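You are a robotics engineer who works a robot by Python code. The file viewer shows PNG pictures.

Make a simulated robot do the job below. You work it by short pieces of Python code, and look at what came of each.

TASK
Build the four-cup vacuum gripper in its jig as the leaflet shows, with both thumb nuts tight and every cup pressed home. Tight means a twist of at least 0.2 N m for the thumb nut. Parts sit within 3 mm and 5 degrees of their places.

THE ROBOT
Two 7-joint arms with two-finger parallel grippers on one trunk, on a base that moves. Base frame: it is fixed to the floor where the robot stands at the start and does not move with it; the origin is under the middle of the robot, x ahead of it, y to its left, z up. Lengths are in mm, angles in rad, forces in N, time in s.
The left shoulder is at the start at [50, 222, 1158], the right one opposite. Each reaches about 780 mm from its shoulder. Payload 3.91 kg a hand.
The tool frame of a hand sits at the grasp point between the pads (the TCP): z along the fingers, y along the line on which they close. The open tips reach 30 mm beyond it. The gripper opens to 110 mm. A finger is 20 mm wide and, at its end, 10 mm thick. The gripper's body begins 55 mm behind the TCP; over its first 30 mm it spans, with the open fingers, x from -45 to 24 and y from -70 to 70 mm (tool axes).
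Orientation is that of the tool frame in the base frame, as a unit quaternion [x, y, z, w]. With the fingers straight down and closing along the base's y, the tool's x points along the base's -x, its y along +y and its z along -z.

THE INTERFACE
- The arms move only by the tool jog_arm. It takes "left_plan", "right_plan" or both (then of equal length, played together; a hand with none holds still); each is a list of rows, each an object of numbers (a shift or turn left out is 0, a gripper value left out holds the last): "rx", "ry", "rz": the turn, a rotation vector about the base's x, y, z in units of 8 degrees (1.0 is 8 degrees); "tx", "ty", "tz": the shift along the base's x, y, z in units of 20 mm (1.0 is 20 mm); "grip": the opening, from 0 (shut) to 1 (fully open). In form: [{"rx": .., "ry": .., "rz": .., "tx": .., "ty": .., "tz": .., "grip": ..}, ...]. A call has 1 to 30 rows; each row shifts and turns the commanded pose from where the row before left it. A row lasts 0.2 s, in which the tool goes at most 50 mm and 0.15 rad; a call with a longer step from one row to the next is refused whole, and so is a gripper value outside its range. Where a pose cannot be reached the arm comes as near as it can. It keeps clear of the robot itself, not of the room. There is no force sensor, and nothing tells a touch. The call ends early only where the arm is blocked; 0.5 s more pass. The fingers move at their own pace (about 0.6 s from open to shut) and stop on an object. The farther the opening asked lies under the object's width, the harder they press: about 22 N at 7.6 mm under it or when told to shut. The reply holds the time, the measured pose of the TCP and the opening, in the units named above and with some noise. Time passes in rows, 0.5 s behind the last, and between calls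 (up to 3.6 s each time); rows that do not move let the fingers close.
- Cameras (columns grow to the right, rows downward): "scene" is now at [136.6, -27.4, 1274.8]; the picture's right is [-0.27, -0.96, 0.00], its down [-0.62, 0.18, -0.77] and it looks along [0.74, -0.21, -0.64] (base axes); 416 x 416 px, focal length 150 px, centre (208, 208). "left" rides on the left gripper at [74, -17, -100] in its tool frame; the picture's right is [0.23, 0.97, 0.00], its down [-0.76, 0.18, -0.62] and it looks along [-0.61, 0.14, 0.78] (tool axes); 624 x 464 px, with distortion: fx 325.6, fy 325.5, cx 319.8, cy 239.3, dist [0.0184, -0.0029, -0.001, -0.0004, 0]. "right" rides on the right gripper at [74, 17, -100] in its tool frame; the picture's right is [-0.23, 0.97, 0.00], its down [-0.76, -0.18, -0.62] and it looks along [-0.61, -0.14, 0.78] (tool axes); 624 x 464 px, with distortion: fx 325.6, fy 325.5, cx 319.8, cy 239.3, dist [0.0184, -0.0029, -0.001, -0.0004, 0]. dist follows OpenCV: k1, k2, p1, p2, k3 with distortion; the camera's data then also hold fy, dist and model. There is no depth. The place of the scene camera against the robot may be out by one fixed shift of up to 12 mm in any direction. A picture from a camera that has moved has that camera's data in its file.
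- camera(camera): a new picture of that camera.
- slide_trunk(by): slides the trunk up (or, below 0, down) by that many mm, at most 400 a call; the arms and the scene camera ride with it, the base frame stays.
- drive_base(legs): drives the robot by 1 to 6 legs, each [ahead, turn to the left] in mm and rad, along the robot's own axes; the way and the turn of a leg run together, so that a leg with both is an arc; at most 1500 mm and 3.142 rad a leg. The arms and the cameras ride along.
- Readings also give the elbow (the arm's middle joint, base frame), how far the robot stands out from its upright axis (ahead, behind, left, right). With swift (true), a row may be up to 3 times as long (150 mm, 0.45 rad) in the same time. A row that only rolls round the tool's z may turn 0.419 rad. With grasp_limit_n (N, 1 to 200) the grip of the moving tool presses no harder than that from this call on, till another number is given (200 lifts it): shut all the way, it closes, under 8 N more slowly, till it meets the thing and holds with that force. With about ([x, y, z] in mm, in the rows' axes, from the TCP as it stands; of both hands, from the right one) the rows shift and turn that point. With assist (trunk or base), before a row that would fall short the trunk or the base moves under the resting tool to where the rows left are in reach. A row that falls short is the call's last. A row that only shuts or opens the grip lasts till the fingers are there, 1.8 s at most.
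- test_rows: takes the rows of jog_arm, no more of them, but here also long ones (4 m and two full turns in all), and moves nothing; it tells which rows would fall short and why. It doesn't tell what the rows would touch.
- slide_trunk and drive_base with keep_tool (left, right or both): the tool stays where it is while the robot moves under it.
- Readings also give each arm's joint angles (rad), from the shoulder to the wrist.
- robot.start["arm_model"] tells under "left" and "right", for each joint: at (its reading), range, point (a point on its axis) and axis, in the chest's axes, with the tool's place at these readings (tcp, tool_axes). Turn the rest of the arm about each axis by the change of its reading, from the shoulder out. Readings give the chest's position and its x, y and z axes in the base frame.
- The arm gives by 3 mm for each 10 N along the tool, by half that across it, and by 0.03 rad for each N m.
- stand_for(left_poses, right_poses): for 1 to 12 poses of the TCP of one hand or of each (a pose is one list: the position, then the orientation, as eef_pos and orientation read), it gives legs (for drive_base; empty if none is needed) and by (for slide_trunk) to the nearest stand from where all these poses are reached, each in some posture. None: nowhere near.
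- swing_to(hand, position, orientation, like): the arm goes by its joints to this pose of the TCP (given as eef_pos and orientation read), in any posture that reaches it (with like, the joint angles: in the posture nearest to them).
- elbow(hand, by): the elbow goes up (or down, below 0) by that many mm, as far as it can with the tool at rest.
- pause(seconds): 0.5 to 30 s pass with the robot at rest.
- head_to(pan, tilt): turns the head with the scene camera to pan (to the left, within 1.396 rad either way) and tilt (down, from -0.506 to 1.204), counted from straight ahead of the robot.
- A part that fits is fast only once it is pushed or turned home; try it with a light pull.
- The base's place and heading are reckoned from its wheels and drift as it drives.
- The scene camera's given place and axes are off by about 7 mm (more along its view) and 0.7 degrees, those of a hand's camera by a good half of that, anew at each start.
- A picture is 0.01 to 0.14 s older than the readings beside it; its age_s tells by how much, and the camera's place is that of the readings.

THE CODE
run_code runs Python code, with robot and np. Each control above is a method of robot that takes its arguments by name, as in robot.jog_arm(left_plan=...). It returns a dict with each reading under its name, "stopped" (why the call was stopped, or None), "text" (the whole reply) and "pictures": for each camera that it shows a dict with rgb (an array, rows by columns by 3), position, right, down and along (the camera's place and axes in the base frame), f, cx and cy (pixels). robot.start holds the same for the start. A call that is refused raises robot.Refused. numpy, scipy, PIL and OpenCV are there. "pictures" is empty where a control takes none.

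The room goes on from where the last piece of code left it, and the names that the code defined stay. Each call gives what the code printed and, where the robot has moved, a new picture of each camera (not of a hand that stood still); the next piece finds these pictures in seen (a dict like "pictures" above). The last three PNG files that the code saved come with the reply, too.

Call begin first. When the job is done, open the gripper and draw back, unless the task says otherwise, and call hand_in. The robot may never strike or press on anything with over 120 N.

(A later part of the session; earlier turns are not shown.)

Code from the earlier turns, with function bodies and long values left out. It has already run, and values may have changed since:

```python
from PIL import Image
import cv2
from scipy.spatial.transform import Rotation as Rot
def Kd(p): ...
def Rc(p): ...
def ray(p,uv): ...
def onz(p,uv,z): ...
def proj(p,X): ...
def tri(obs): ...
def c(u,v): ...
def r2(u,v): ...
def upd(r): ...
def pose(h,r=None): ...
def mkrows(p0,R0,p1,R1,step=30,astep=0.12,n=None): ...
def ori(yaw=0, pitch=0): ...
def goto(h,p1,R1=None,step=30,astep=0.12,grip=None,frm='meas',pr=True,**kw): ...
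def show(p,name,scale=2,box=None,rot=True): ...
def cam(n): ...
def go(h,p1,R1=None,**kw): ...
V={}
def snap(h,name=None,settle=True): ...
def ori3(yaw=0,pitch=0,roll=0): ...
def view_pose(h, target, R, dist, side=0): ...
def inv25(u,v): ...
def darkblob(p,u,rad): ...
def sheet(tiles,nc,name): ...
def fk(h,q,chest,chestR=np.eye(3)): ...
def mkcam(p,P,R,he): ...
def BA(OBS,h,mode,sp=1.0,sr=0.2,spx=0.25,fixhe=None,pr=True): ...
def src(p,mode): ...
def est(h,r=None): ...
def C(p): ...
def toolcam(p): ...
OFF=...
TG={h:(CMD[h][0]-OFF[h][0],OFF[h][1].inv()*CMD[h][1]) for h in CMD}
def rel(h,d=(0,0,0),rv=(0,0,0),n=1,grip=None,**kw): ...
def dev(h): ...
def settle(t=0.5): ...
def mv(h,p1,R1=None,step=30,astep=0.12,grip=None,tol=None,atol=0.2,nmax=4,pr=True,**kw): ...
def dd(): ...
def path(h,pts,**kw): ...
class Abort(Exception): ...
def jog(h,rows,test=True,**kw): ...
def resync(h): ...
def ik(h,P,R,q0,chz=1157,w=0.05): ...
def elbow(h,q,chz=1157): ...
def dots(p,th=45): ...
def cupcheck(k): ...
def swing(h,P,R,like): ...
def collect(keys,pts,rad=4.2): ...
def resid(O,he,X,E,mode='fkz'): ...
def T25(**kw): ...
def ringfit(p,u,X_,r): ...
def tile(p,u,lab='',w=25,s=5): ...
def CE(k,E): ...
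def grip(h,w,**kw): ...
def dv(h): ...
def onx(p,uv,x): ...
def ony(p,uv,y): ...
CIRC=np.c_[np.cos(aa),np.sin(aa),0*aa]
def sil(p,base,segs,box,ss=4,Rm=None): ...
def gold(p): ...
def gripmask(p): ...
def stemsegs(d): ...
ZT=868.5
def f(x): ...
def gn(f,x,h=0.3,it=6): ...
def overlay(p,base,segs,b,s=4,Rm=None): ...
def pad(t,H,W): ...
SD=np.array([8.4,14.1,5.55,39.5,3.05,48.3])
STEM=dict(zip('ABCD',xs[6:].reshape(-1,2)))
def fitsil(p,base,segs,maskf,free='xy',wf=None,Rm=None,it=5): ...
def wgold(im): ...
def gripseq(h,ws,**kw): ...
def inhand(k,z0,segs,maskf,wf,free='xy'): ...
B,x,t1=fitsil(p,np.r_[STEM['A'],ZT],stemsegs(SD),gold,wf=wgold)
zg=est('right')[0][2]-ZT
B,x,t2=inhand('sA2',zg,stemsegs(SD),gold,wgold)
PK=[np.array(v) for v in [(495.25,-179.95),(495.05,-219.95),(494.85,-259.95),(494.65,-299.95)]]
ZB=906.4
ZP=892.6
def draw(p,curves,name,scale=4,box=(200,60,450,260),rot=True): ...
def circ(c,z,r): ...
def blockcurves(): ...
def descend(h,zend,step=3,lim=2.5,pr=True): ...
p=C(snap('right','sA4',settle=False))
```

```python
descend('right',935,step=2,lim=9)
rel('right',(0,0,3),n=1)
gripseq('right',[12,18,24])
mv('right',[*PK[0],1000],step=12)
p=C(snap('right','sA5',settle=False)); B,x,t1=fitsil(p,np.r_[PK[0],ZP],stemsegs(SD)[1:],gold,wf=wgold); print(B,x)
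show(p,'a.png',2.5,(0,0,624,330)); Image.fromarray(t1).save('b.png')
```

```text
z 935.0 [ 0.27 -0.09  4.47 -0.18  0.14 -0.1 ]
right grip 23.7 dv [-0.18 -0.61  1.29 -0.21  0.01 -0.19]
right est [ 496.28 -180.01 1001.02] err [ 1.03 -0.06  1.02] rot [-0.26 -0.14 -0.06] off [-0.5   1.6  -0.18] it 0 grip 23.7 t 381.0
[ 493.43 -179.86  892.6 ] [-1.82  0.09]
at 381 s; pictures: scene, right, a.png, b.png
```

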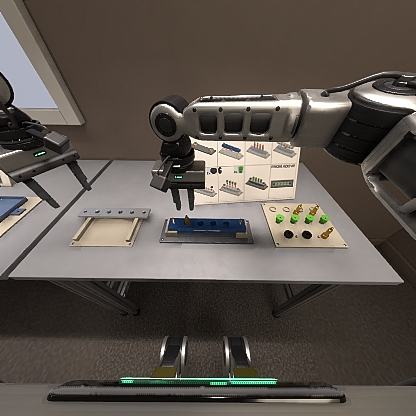

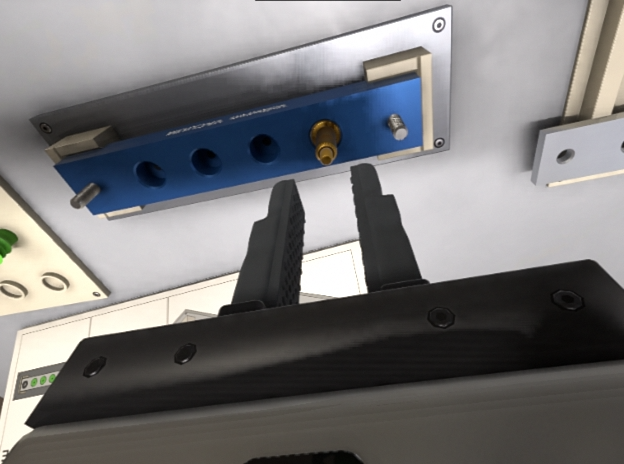

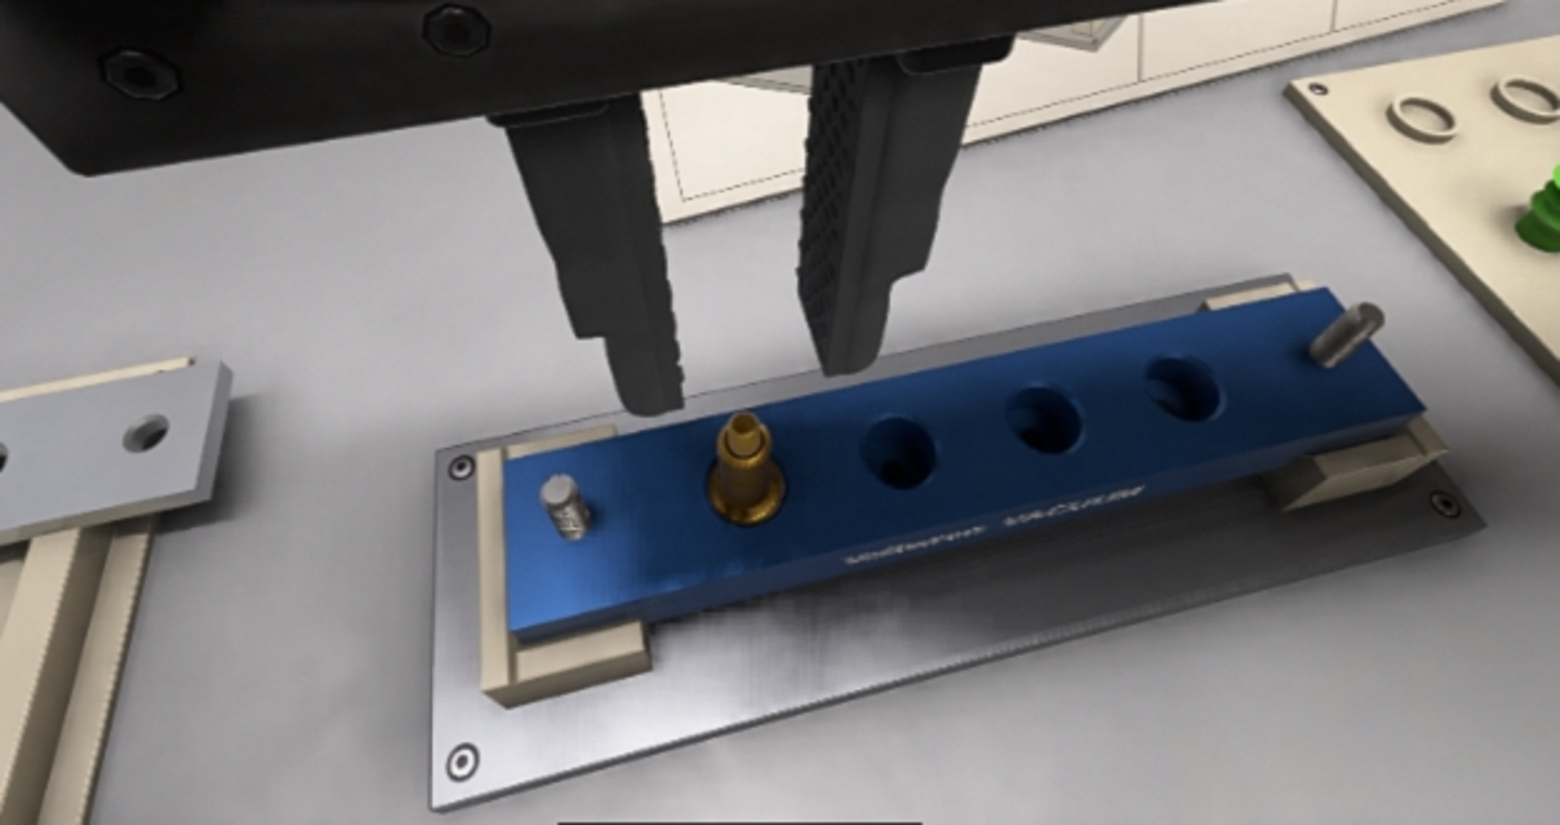

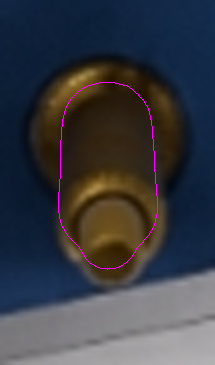

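```python
OFFT=(np.array([0.8,2.6,-1.5]),Rot.from_rotvec([-0.1,-0.1,-0.1],degrees=True))
OFFJ=OFF['right']
def pick_stem(n):
    OFF['right']=OFFT
    c=STEM[n]
    mv('right',[min(c[0],540),-480,1005],ori(0,0),grip=32,pr=False)
    mv('right',[*c,990],pr=False)
    mv('right',[*c,962],tol=0.8,atol=0.35)
    p=C(snap('right','s%s0'%n,settle=False)); B,x,t0=fitsil(p,np.r_[c,ZT],stemsegs(SD),gold,wf=wgold); print('seen',B,x)
    assert np.abs(x).max()<2.5
    mv('right',[*B[:2],916],step=10,tol=0.7,atol=0.35)
    p=C(snap('right','s%s1'%n,settle=False)); B,x,t1=fitsil(p,np.r_[c,ZT],stemsegs(SD),gold,wf=wgold); print('stem-tcp',B-est('right')[0])
    assert np.abs(B-est('right')[0])[:2].max()<2
    r=gripseq('right',[20,16,12,8,4,0]); assert 9.5<r['right_grip_width']<12
    zg=est('right')[0][2]-ZT
    mv('right',[*TG['right'][0][:2],1005],step=12,pr=False)
    snap('right','s%s2'%n,settle=False); B,x,t2=inhand('s%s2'%n,zg,stemsegs(SD),gold,wgold); print('in hand',B)
    sheet([pad(t,700,400) for t in (t0,t1,t2)],3,'b.png')
    return B
def hover_stem(j,B):
    OFF['right']=OFFJ
    mv('right',[*PK[j],1008],step=25,pr=False)
    mv('right',[PK[j][0]+B[0],PK[j][1]-B[1],ZB+7+B[2]],step=12,tol=0.6,atol=0.35)
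    p=C(snap('right','hov',settle=False)); draw(p,blockcurves(),'a.png',box=(130,40,480,260))
BH=pick_stem('B'); hover_stem(1,BH)
```

```text
right est [ 572.32 -560.12  962.19] err [-0.43  0.    0.19] rot [ 0.07 -0.19 -0.11] off [ 0.8  2.6 -1.5] it 0 grip 32.1 t 386.7
seen [ 572.99 -560.08  868.5 ] [0.24 0.04]
right est [ 573.54 -559.46  915.83] err [ 0.56  0.63 -0.17] rot [ 0.01 -0.13 -0.09] off [ 2.54  2.43 -0.79] it 3 grip 32.1 t 391.2
stem-tcp [ -0.87  -0.33 -47.33]
right grip 10.8 dv [ 0.56  0.63 -0.17  0.01 -0.13 -0.09]
in hand [ 0.96 -0.21 47.33]
right est [ 496.   -219.47  960.8 ] err [-0.01  0.27  0.06] rot [-0.07 -0.12  0.  ] off [ 0.83  3.21 -1.27] it 1 grip 10.8 t 402.4
at 402 s; pictures: scene, right, b.png, a.png
```

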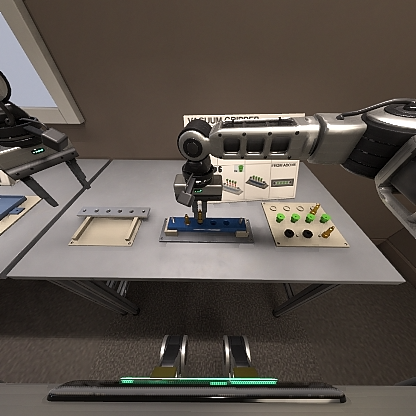

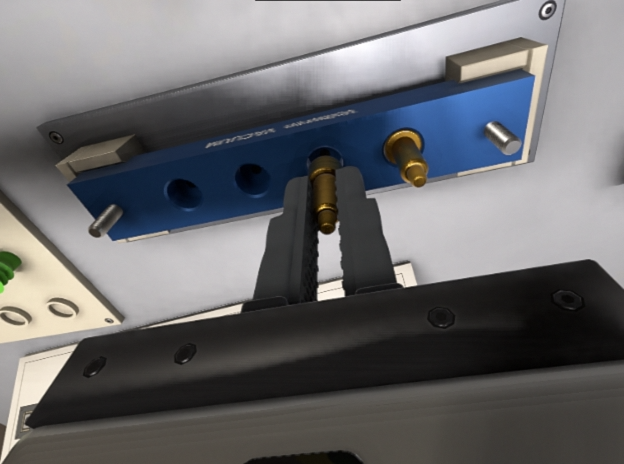

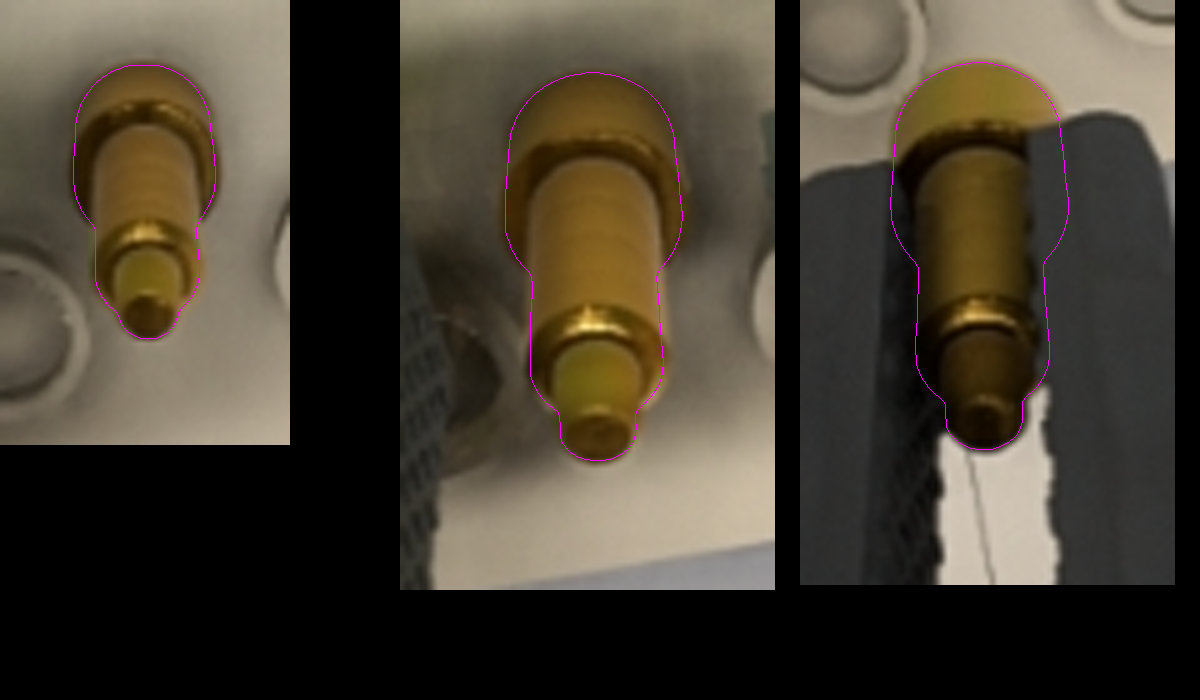

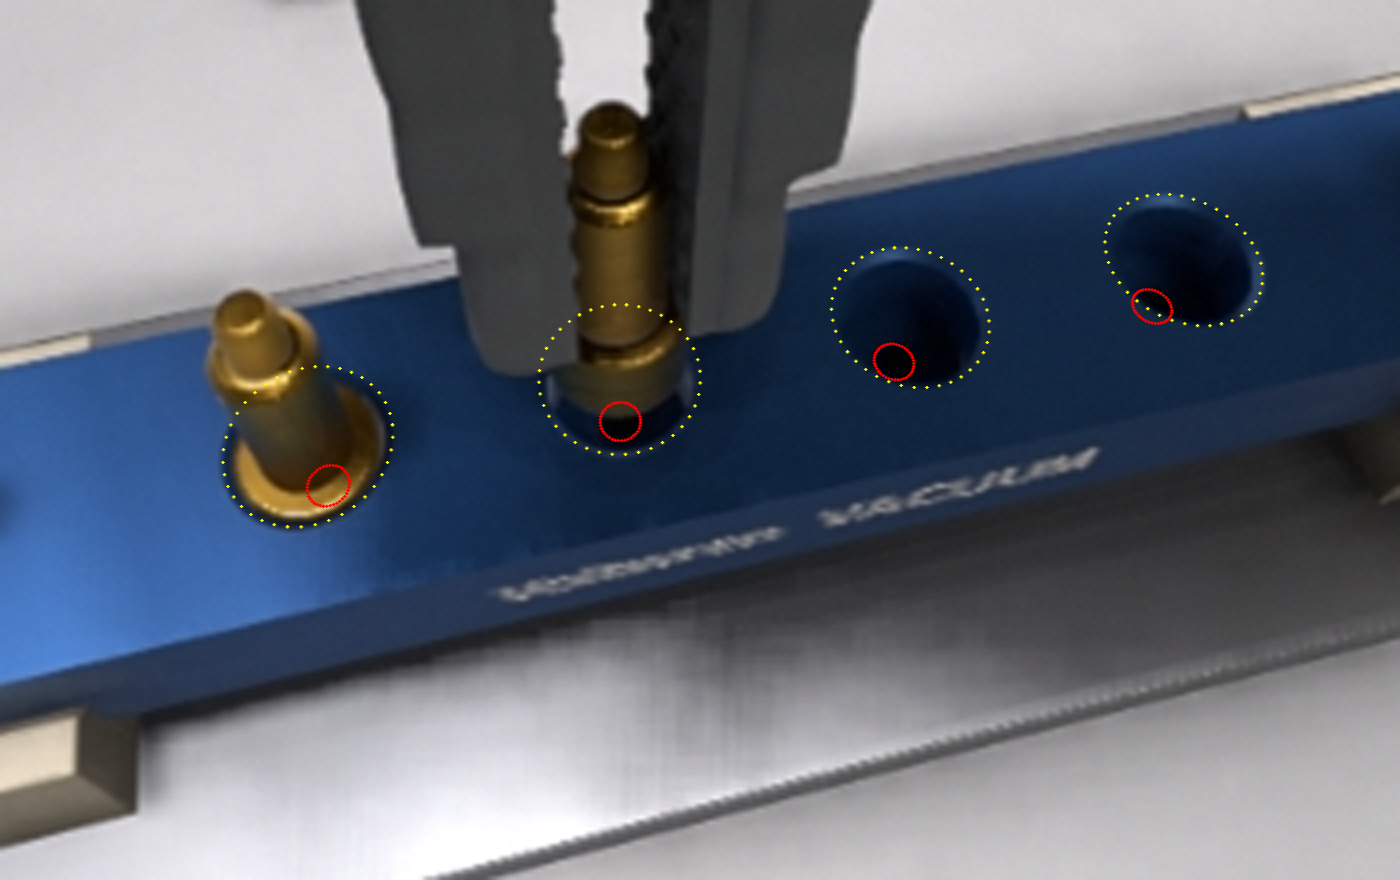

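```python
def seat_stem(j,B):
    zf=ZP+B[2]
    ok=descend('right',zf+0.5,step=3,pr=False); print('dv',dv('right'))
    assert ok
    descend('right',zf-4,step=2.25,lim=9)
    z=est('right')[0][2]; print('stopped at',z,'expected',zf); assert abs(z-zf)<2.2
    rel('right',(0,0,2.5),n=1); gripseq('right',[12,17,22])
    mv('right',[*TG['right'][0][:2],1000],step=12,pr=False)
seat_stem(1,BH)
BH=pick_stem('C'); hover_stem(2,BH)
```

```text
dv [ 1.04  1.49  0.96 -0.05 -0.16 -0.04]
z 938.2 [ 1.28  1.2   1.89 -0.18 -0.16 -0.14]
z 935.9 [ 0.97  1.59  4.37 -0.02 -0.17 -0.02]
stopped at 940.3029089694317 expected 939.9314219628667
right grip 22.3 dv [ 0.59  1.42  0.53 -0.15 -0.15  0.28]
right est [ 570.25 -617.71  962.44] err [0.62 0.15 0.44] rot [ 0.08 -0.31 -0.31] off [ 3.06  3.58 -0.61] it 1 grip 32.1 t 422.5
seen [ 569.72 -618.41  868.5 ] [ 0.09 -0.55]
right est [ 569.21 -619.94  915.95] err [-0.51 -1.52 -0.05] rot [-0.02  0.01  0.05] off [ 2.32  2.44 -1.72] it 3 grip 32.1 t 428.6
stem-tcp [  0.18   1.2  -47.45]
right grip 11.1 dv [-0.51 -1.52 -0.05 -0.02  0.01  0.05]
in hand [-0.21 -0.06 47.45]
right est [ 493.97 -259.4   960.58] err [-0.67  0.49 -0.27] rot [0.03 0.02 0.09] off [ 1.06  4.35 -1.1 ] it 3 grip 11.1 t 442.6
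at 443 s; pictures: scene, right, b.png, a.png
```

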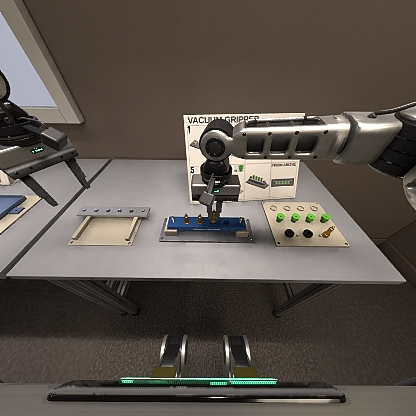

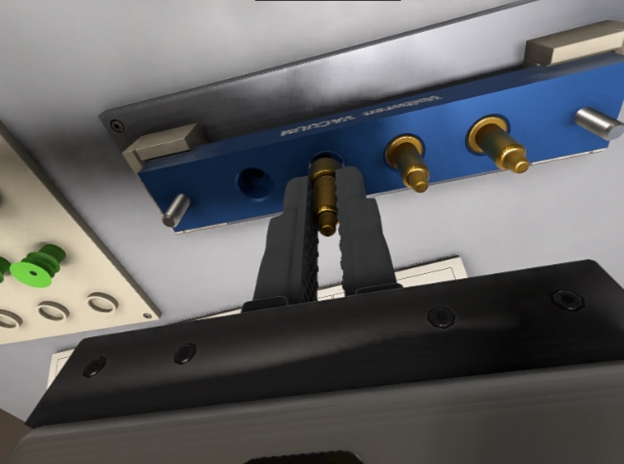

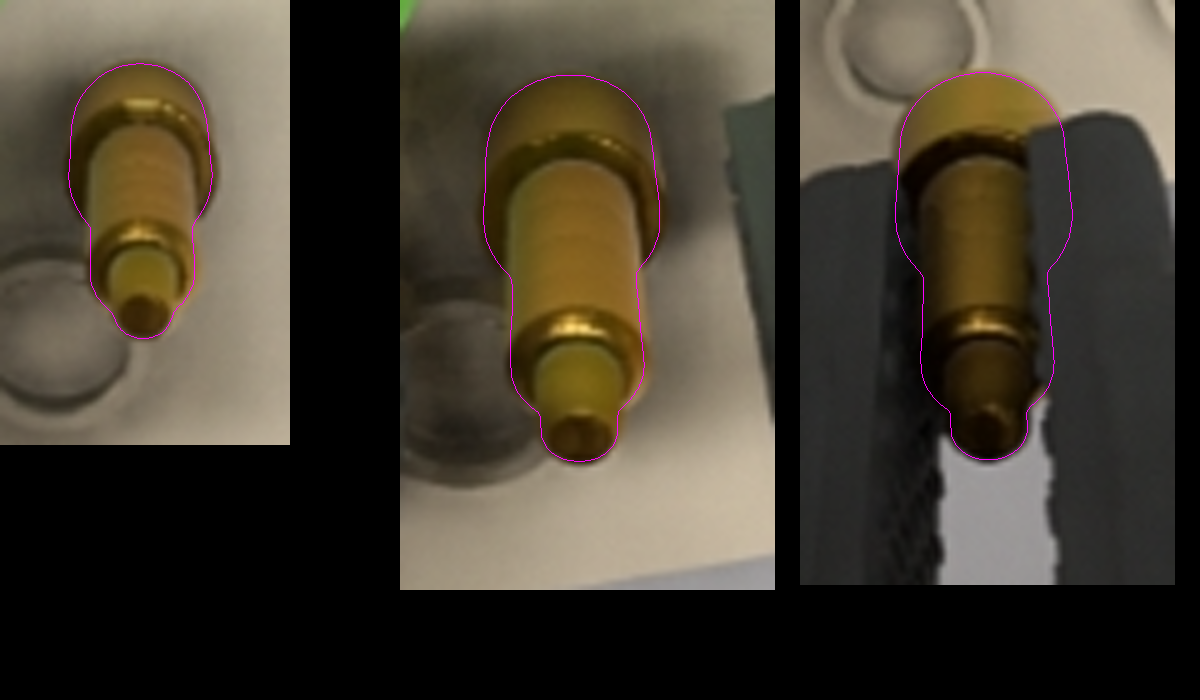

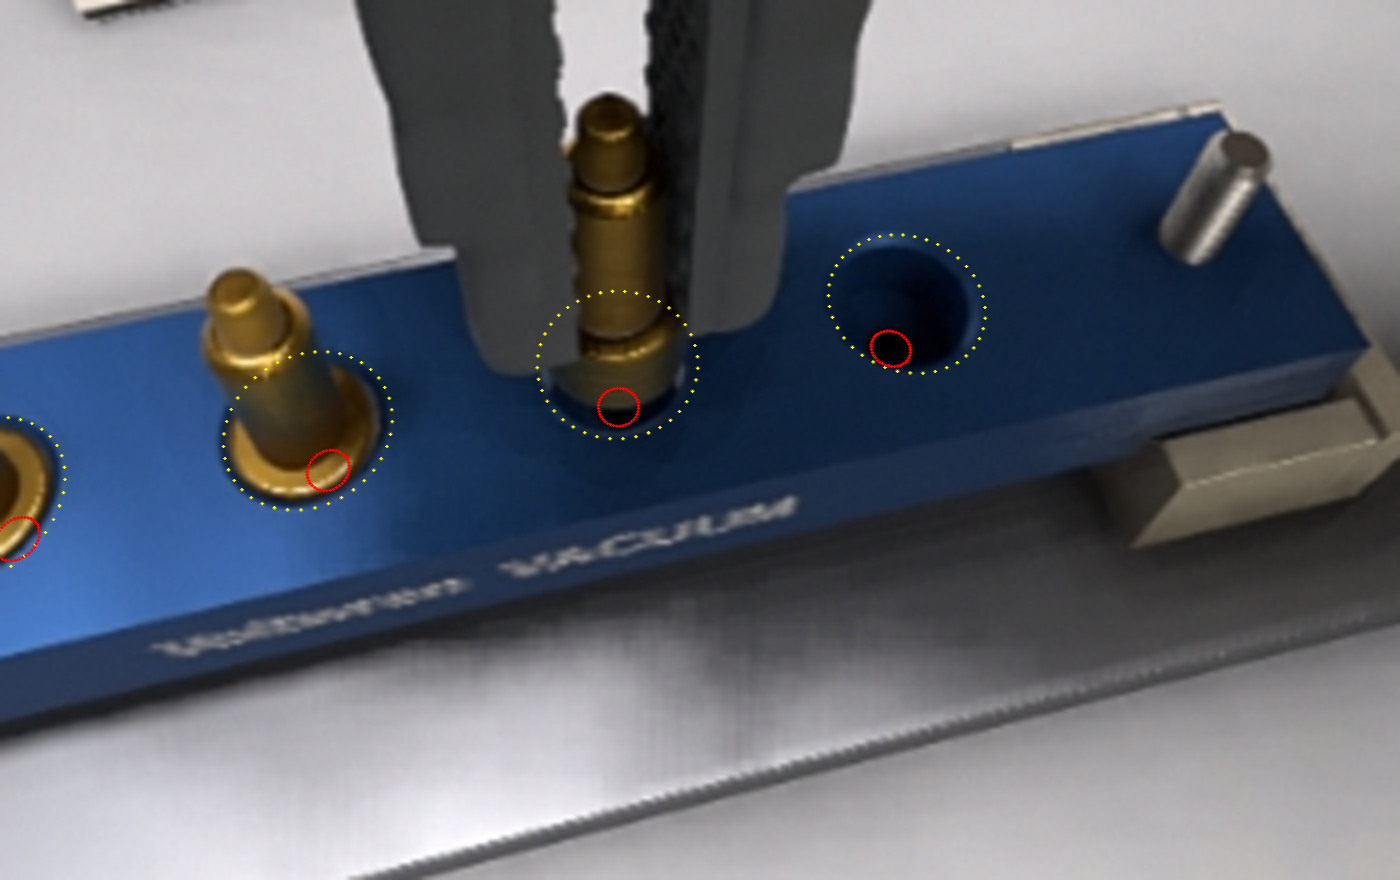

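```python
def descend(h,zend,step=3,lim=2.5,pr=True,fb=0.6,zfb=-1e9):
    d0=dv(h); d=d0
    while TG[h][0][2]>zend+0.01:
        s_=min(step,TG[h][0][2]-zend)
        c_=np.r_[-fb*np.clip(d[:2],-1.5,1.5),0] if TG[h][0][2]>zfb else np.zeros(3)
        rel(h,c_+[0,0,-s_],n=1); OFF[h]=(OFF[h][0]+c_,OFF[h][1]); TG[h]=(TG[h][0]-c_,TG[h][1])
        settle(); d=dv(h)
        if pr: print('z %.1f'%TG[h][0][2],d)
        if d[2]-d0[2]>lim: print('contact at',est(h)[0]); return False
    return True
def seat_stem(j,B):
    global OFFJ
    zf=ZP+B[2]
    ok=descend('right',zf+0.5,step=3,pr=True,zfb=zf+9); OFFJ=OFF['right']
    assert ok
    descend('right',zf-4,step=2.25,lim=9,fb=0)
    z=est('right')[0][2]; print('stopped at',z,'expected',zf); assert abs(z-zf)<2.2
    rel('right',(0,0,2.5),n=1); gripseq('right',[12,17,22])
    mv('right',[*TG['right'][0][:2],1000],step=12,pr=False)
seat_stem(2,BH)
OFFT=(np.array([2.0,3.2,-1.2]),OFFT[1])
BH=pick_stem('D'); hover_stem(3,BH)
```

```text
z 957.8 [-0.72  1.22 -0.02  0.07 -0.08  0.12]
z 954.8 [ 0.5  -0.84 -0.65 -0.03 -0.04 -0.03]
z 951.8 [ 0.38  0.98 -0.4   0.08 -0.07  0.11]
z 948.8 [ 0.18  0.49 -0.42 -0.02 -0.02  0.07]
z 945.8 [ 0.61 -0.09 -0.48  0.14 -0.08  0.05]
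z 942.8 [ 0.72 -0.62  0.13  0.22 -0.02 -0.04]
z 940.5 [ 0.93 -0.9   0.43  0.18 -0.11 -0.01]
z 938.3 [ 0.78 -0.35  2.05  0.15 -0.11  0.06]
z 936.0 [ 0.93  0.14  3.68  0.12 -0.12  0.08]
stopped at 939.7295155444218 expected 940.0474009617458
right grip 21.7 dv [ 0.44 -0.79 -0.96 -0.1   0.01  0.02]
right est [ 474.35 -610.22  962.29] err [-0.13  0.36  0.29] rot [ 0.09 -0.08 -0.05] off [ 1.94  3.7  -0.36] it 2 grip 31.8 t 463.3
seen [ 474.24 -610.81  868.5 ] [-0.24 -0.22]
right est [ 473.69 -611.72  914.85] err [-0.54 -0.92 -1.15] rot [ 0.09 -0.03 -0.02] off [ 1.92  2.89 -1.26] it 3 grip 31.8 t 469.1
stem-tcp [  0.26   0.75 -46.35]
right grip 10.9 dv [-0.32 -0.81 -0.9   0.12 -0.09 -0.02]
in hand [-0.49 -0.13 46.6 ]
right est [ 494.55 -300.27  959.97] err [ 0.38 -0.44 -0.03] rot [ 0.12 -0.1   0.07] off [1.39 3.86 0.53] it 2 grip 10.9 t 481.1
at 481 s; pictures: scene, right, b.png, a.png
```

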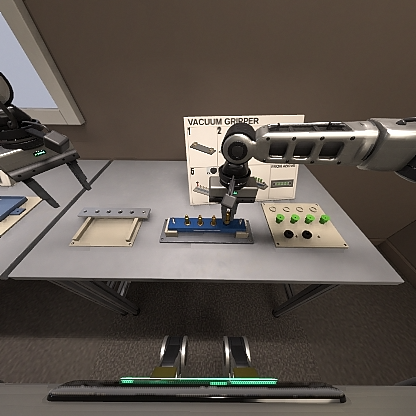

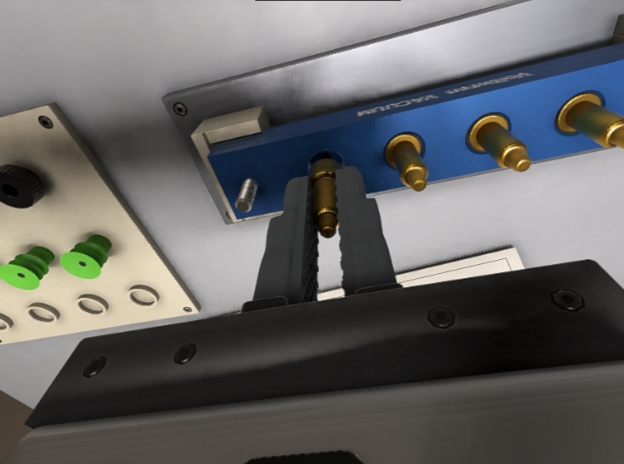

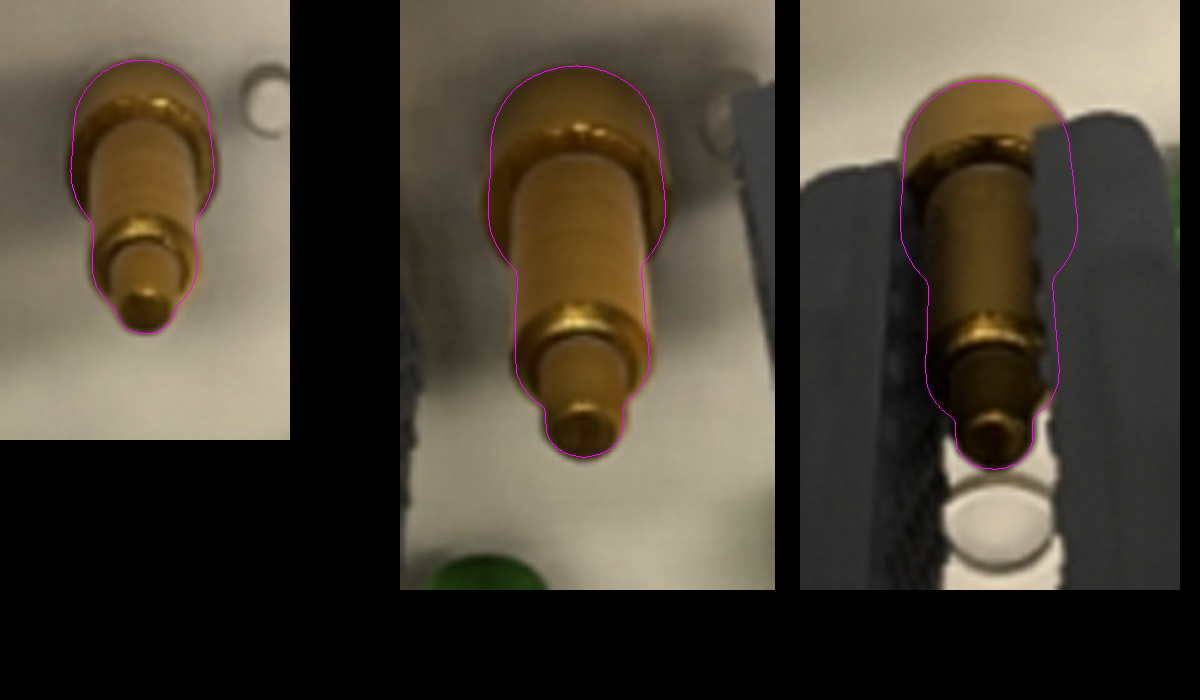

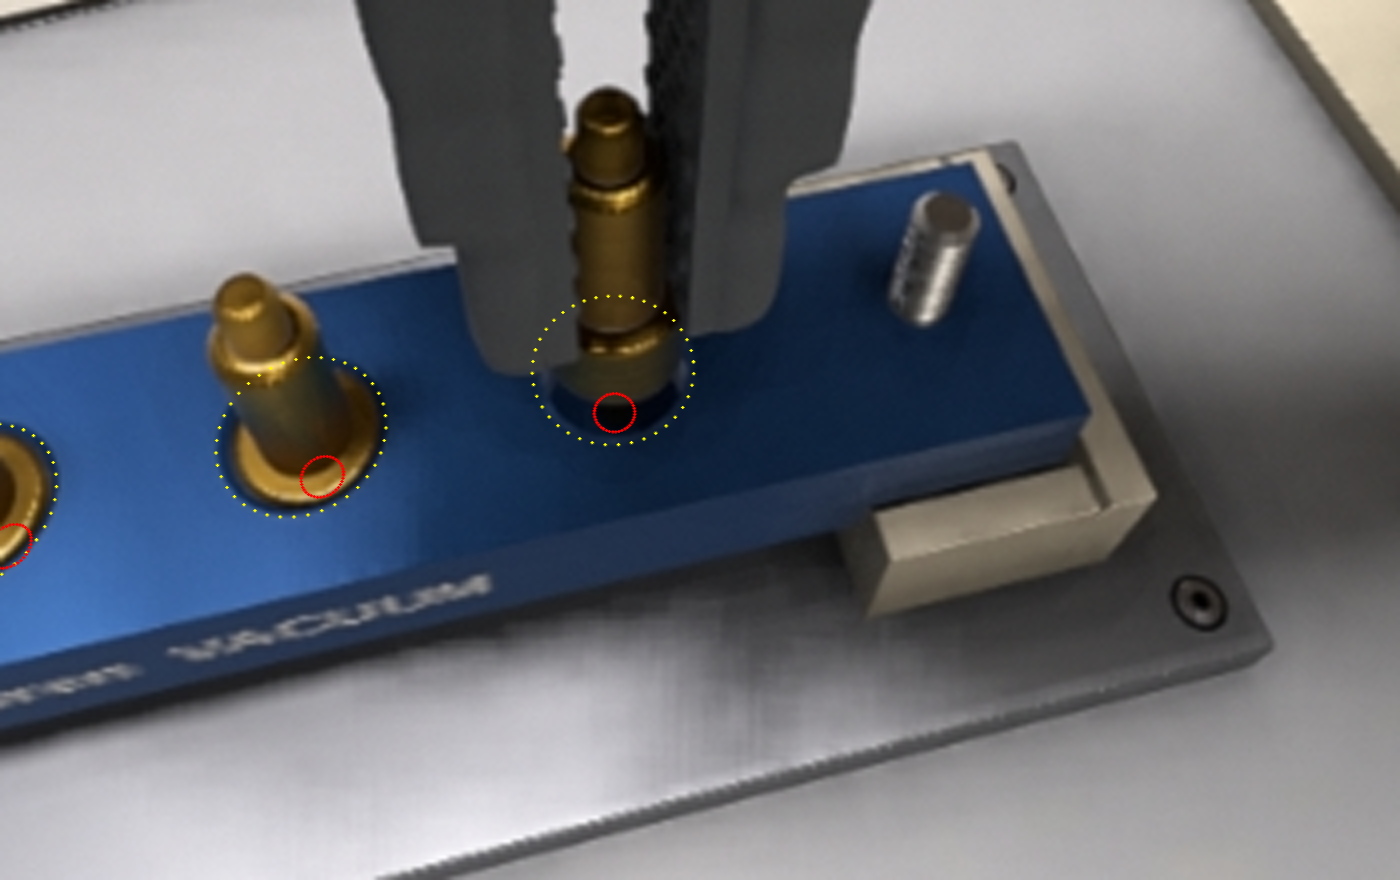

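```python
seat_stem(3,BH)
mv('right',[470,-470,1020],ori(40,10),grip=110)
mv('left',[495,-140,1030],ori(0,0),grip=64)
mv('left',[500,-240,1030],ori(0,0)); show(snap('left','m0',settle=False),'a.png',2.5,(0,0,624,330))
mv('left',[480,-240,1010],ori(0,20)); snap('left','m1',settle=False)
mv('left',[495,-240,1030],ori(90,0)); show(snap('left','m2',settle=False),'b.png',2.5,(0,0,624,330))
```

```text
z 957.0 [ 0.5   0.38  0.2   0.19 -0.17  0.05]
z 954.0 [ 0.48  0.42  0.19  0.08 -0.11  0.07]
z 951.0 [-0.44  0.34  0.44  0.18 -0.18  0.1 ]
z 948.0 [ 0.02 -0.27 -0.26  0.26 -0.26  0.04]
z 945.0 [ 0.1  -0.64  0.04  0.18 -0.33 -0.03]
z 942.0 [-0.11 -0.43  0.29  0.18  0.    0.02]
z 939.7 [-0.75 -0.02 -0.13  0.12  0.05  0.17]
z 937.5 [ 0.15 -0.11  1.41  0.11  0.13 -0.  ]
z 935.2 [ 0.9  -0.38  3.71  0.08  0.06  0.02]
stopped at 938.9097421311772 expected 939.2044266556808
right grip 22.2 dv [-0.15 -0.2   1.78  0.09  0.19  0.01]
right est [ 468.16 -470.36 1018.74] err [-1.84 -0.36 -1.26] rot [-0.02  0.27 -0.11] off [0.84 3.45 0.53] it 0 grip 110.1 t 496.6
left est [ 496.99 -139.49 1031.46] err [1.99 0.51 1.46] rot [ 0.54 -0.25  0.19] off [ 0.66  0.37 -1.49] it 0 grip 63.9 t 499.3
left est [ 500.   -238.6  1031.09] err [0.   1.4  1.09] rot [ 0.48 -0.16  0.22] off [ 0.66  0.37 -1.49] it 0 grip 63.9 t 501.0
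left est [ 481.1  -239.2  1011.38] err [1.1  0.8  1.38] rot [ 0.01 -0.18  0.26] off [ 0.66  0.37 -1.49] it 0 grip 63.9 t 502.4
left est [ 495.84 -239.53 1031.11] err [0.84 0.47 1.11] rot [ 0.23 -0.04 -0.08] off [ 0.66  0.37 -1.49] it 0 grip 63.9 t 506.1
at 506 s; pictures: scene, right, left, a.png, b.png
```

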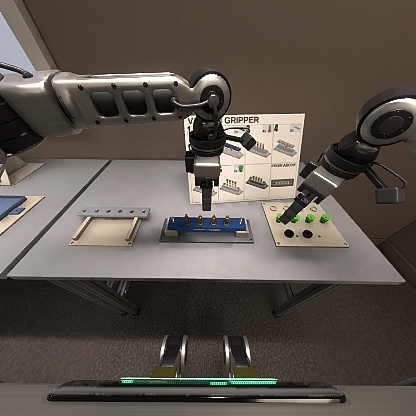

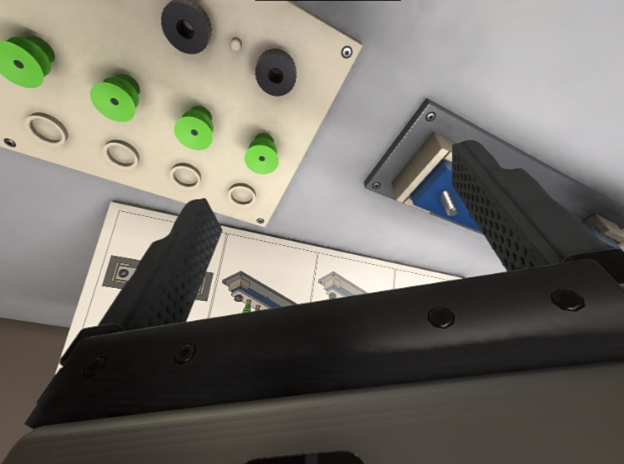

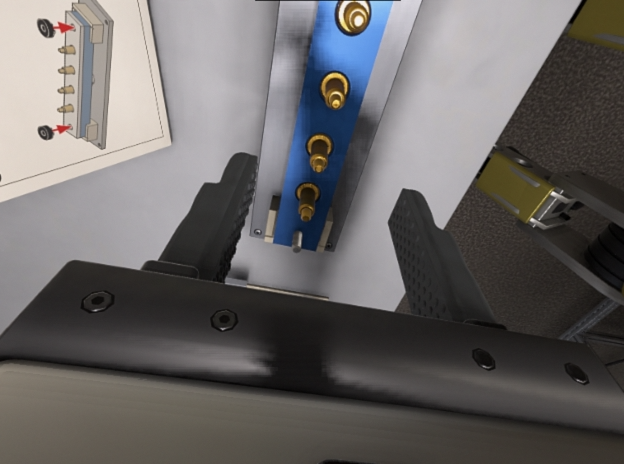

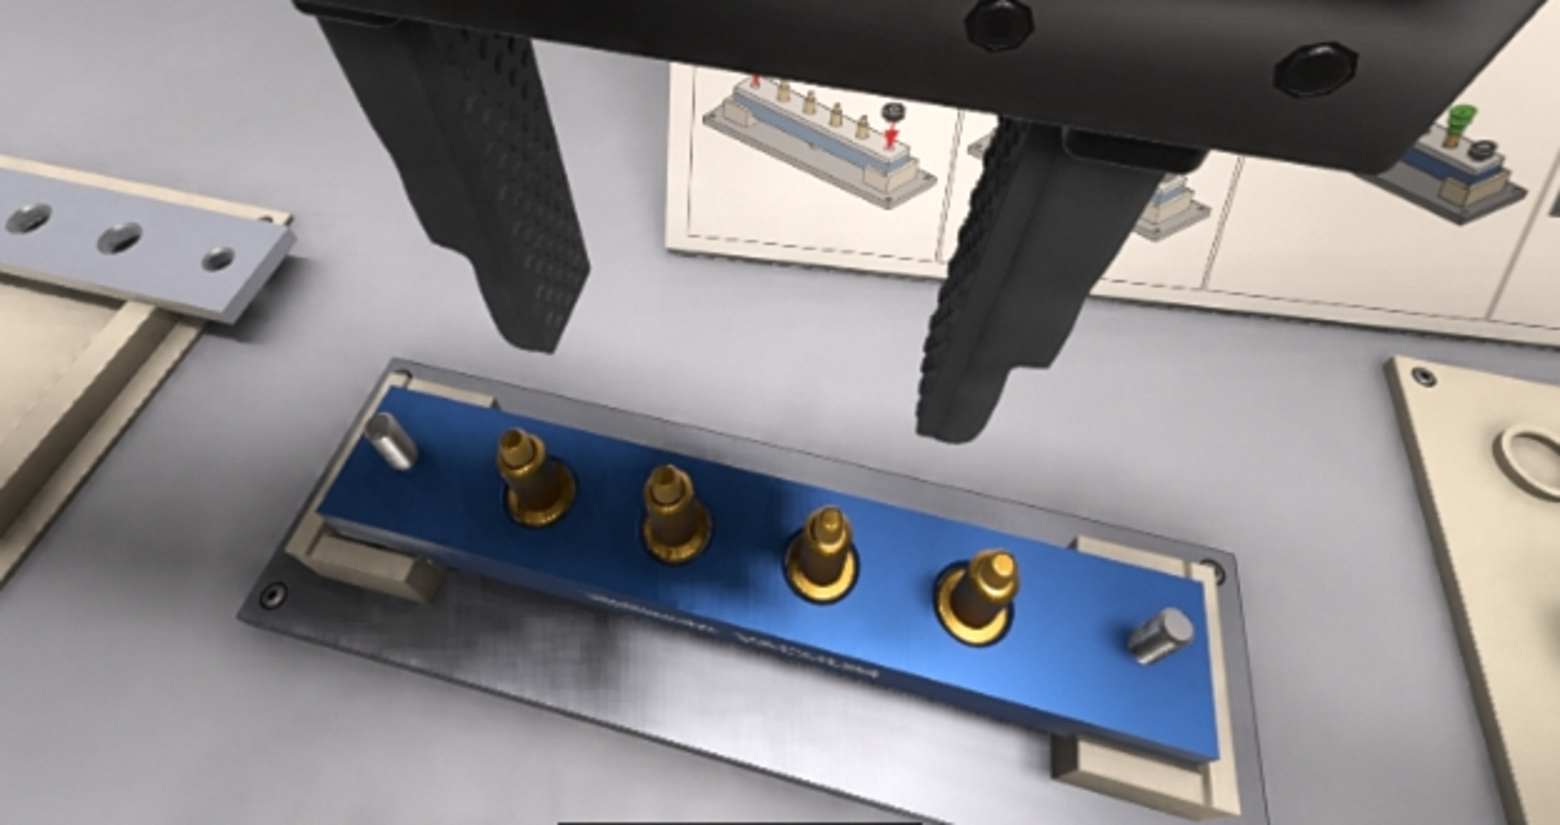

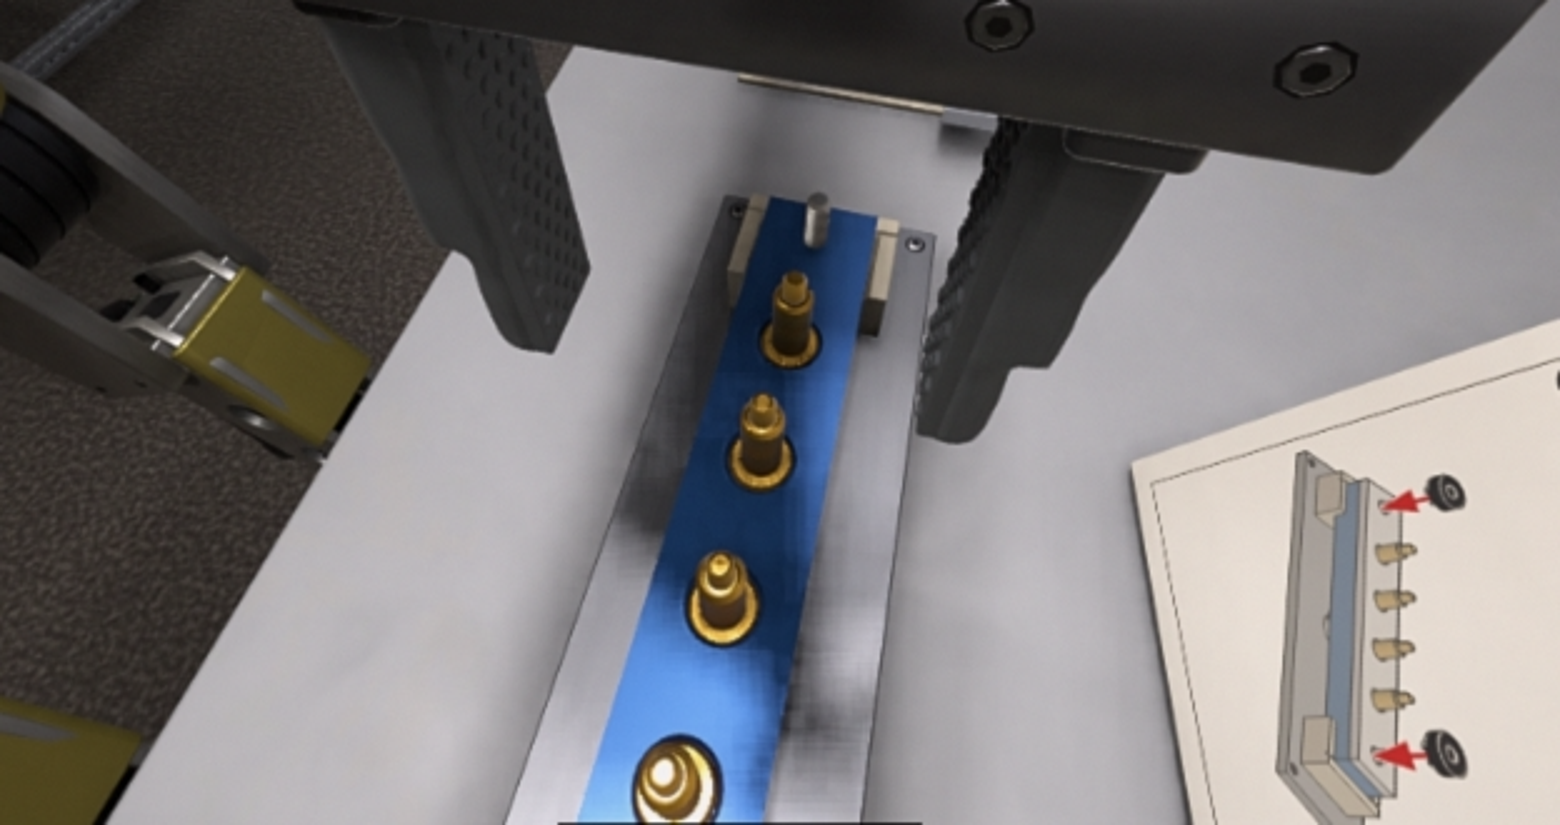

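```python
p=C('m0'); zb=906
cs=[onz(p,inv25(*u),zb) for u in [(391,385),(317,512),(1202,583),(1219,760)]]; print(cs,np.mean(cs,0)); print([onz(p,inv25(*u),870.3) for u in [(272,595)]])
p=C('m2'); print([onz(p,inv25(*u),zb) for u in [(770,197),(877,216),(791,342),(761,459),(722,604),(677,790)]],onz(p,inv25(915,243),870.3))
OFF['left']=(np.array([-0.6,-0.2,-2.3]),Rot.from_rotvec([-0.2,0.1,0],degrees=True)*OFF['left'][1])
PY=90-0.23
mv('left',[520,-50,1020],ori(PY,0))
mv('left',[556.9,80.1,990],ori(PY,0))
mv('left',[556.9,80.1,935],tol=0.7,atol=0.3)
show(snap('left','m3',settle=False),'a.png',2.5,(0,0,624,330))
```

```text
[array([ 515.71, -122.81,  906.  ]), array([ 476.28, -122.8 ,  906.  ]), array([ 513.45, -356.69,  906.  ]), array([ 474.01, -356.38,  906.  ])] [ 494.86 -239.67  906.  ]
[array([ 459.09, -102.22,  870.3 ])]
[array([ 477.01, -123.19,  906.  ]), array([ 516.11, -122.88,  906.  ]), array([ 496.71, -180.71,  906.  ]), array([ 496.13, -220.44,  906.  ]), array([ 495.07, -260.33,  906.  ]), array([ 495.08, -300.21,  906.  ])] [ 533.24 -103.13  870.3 ]
left est [ 520.57  -50.24 1019.97] err [ 0.57 -0.24 -0.03] rot [ 0.13 -0.12  0.16] off [-0.6 -0.2 -2.3] it 0 grip 63.9 t 508.4
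left est [557.87  77.56 992.39] err [ 0.97 -2.54  2.39] rot [-0.07 -0.09  0.09] off [-0.6 -0.2 -2.3] it 0 grip 63.9 t 510.4
left est [557.04  80.59 935.06] err [0.14 0.49 0.06] rot [0.01 0.   0.09] off [-2.58  1.32 -4.32] it 3 grip 63.9 t 514.3
at 514 s; pictures: scene, left, a.png
```

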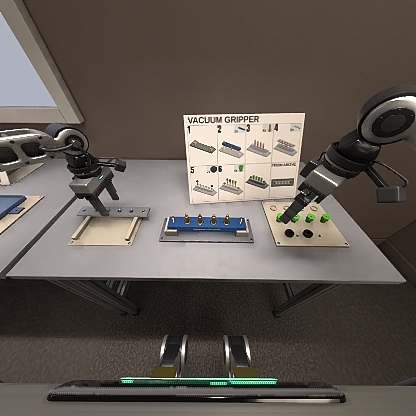

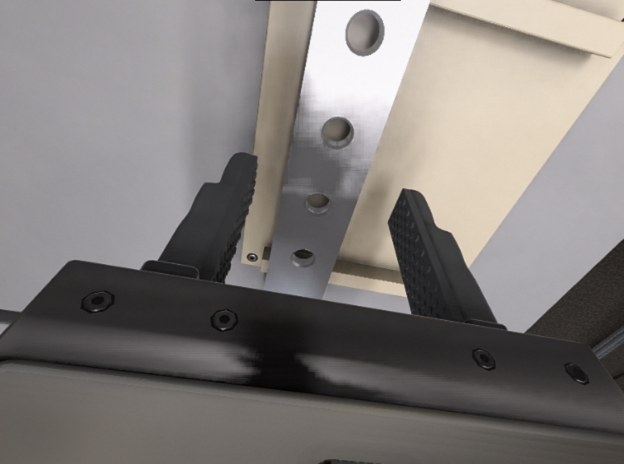

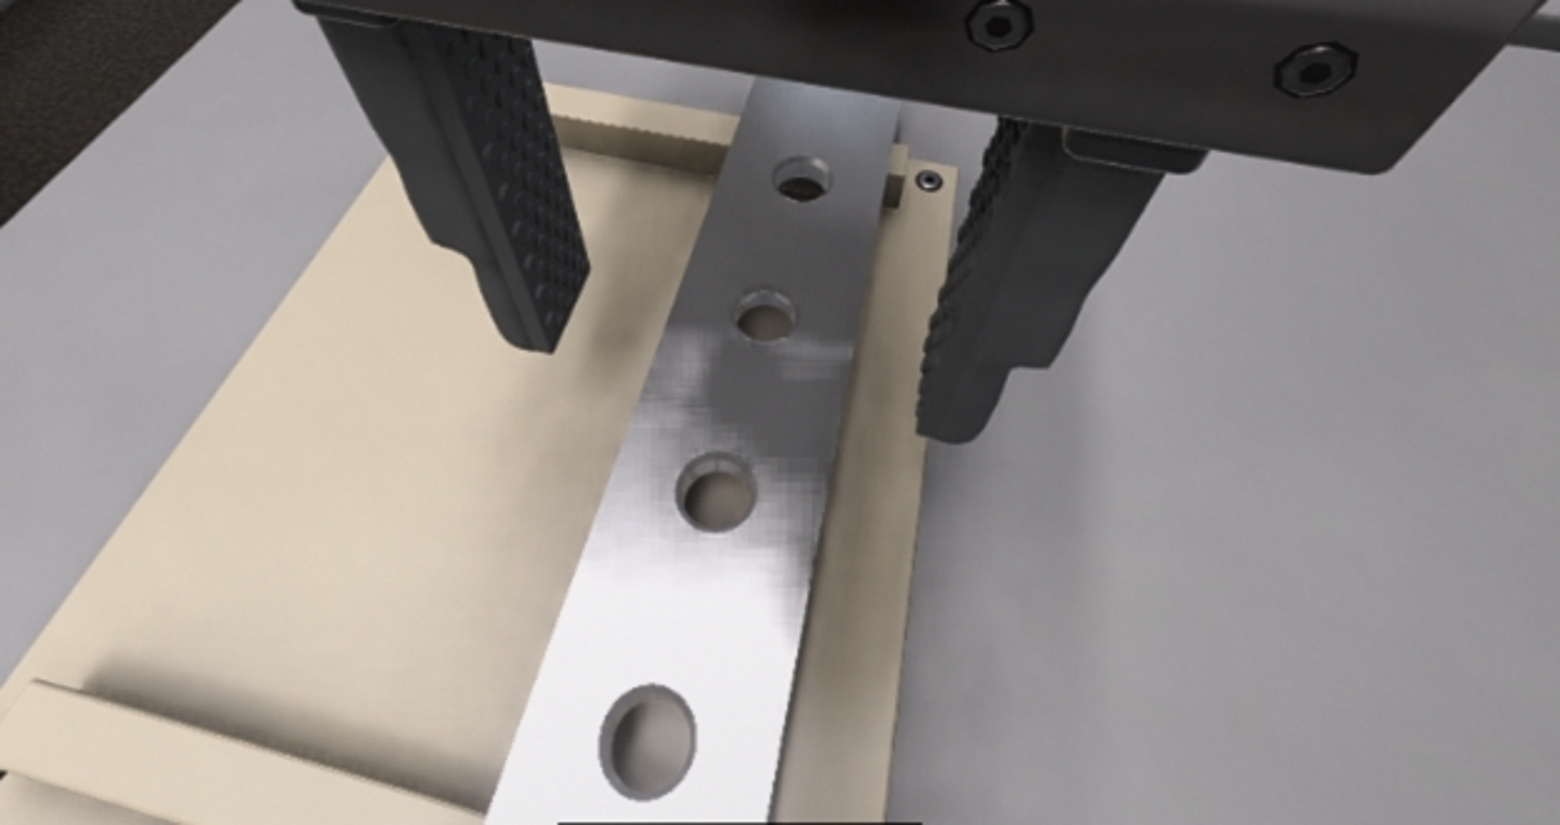

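```python
p=C('m3'); hs=[onz(p,inv25(*u),886) for u in [(647,741),(716,492),(765,316),(802,178)]]; print(hs,np.mean(hs,0))
mv('left',[556.9,80.1,907.5],step=8,tol=0.7,atol=0.3)
gripseq('left',[52,46,42,38,34,0])
snap('left','m4',settle=False); zg=est('left')[0][2]; print(zg)
mv('left',[556.9,80.1,930],step=5)
show(snap('left','m5',settle=False),'a.png',2.5,(0,0,624,330)); show(V['m4'],'b.png',2.5,(0,0,624,330))
```

```text
[array([556.41,  20.41, 886.  ]), array([556.77,  60.24, 886.  ]), array([557.15,  99.5 , 886.  ]), array([557.19, 140.27, 886.  ])] [556.88  80.11 886.  ]
left est [556.86  80.27 907.08] err [-0.04  0.17 -0.42] rot [-0.08  0.02  0.14] off [-1.73  0.35 -3.76] it 1 grip 63.9 t 516.9
left grip 39.7 dv [ 0.17  0.48 -0.42  0.01 -0.05  0.12]
907.0755197036539
left est [556.4   81.18 929.17] err [-0.5   1.08 -0.83] rot [-0.03  0.    0.14] off [-1.73  0.35 -3.76] it 0 grip 39.7 t 521.2
at 521 s; pictures: scene, left, a.png, b.png
```

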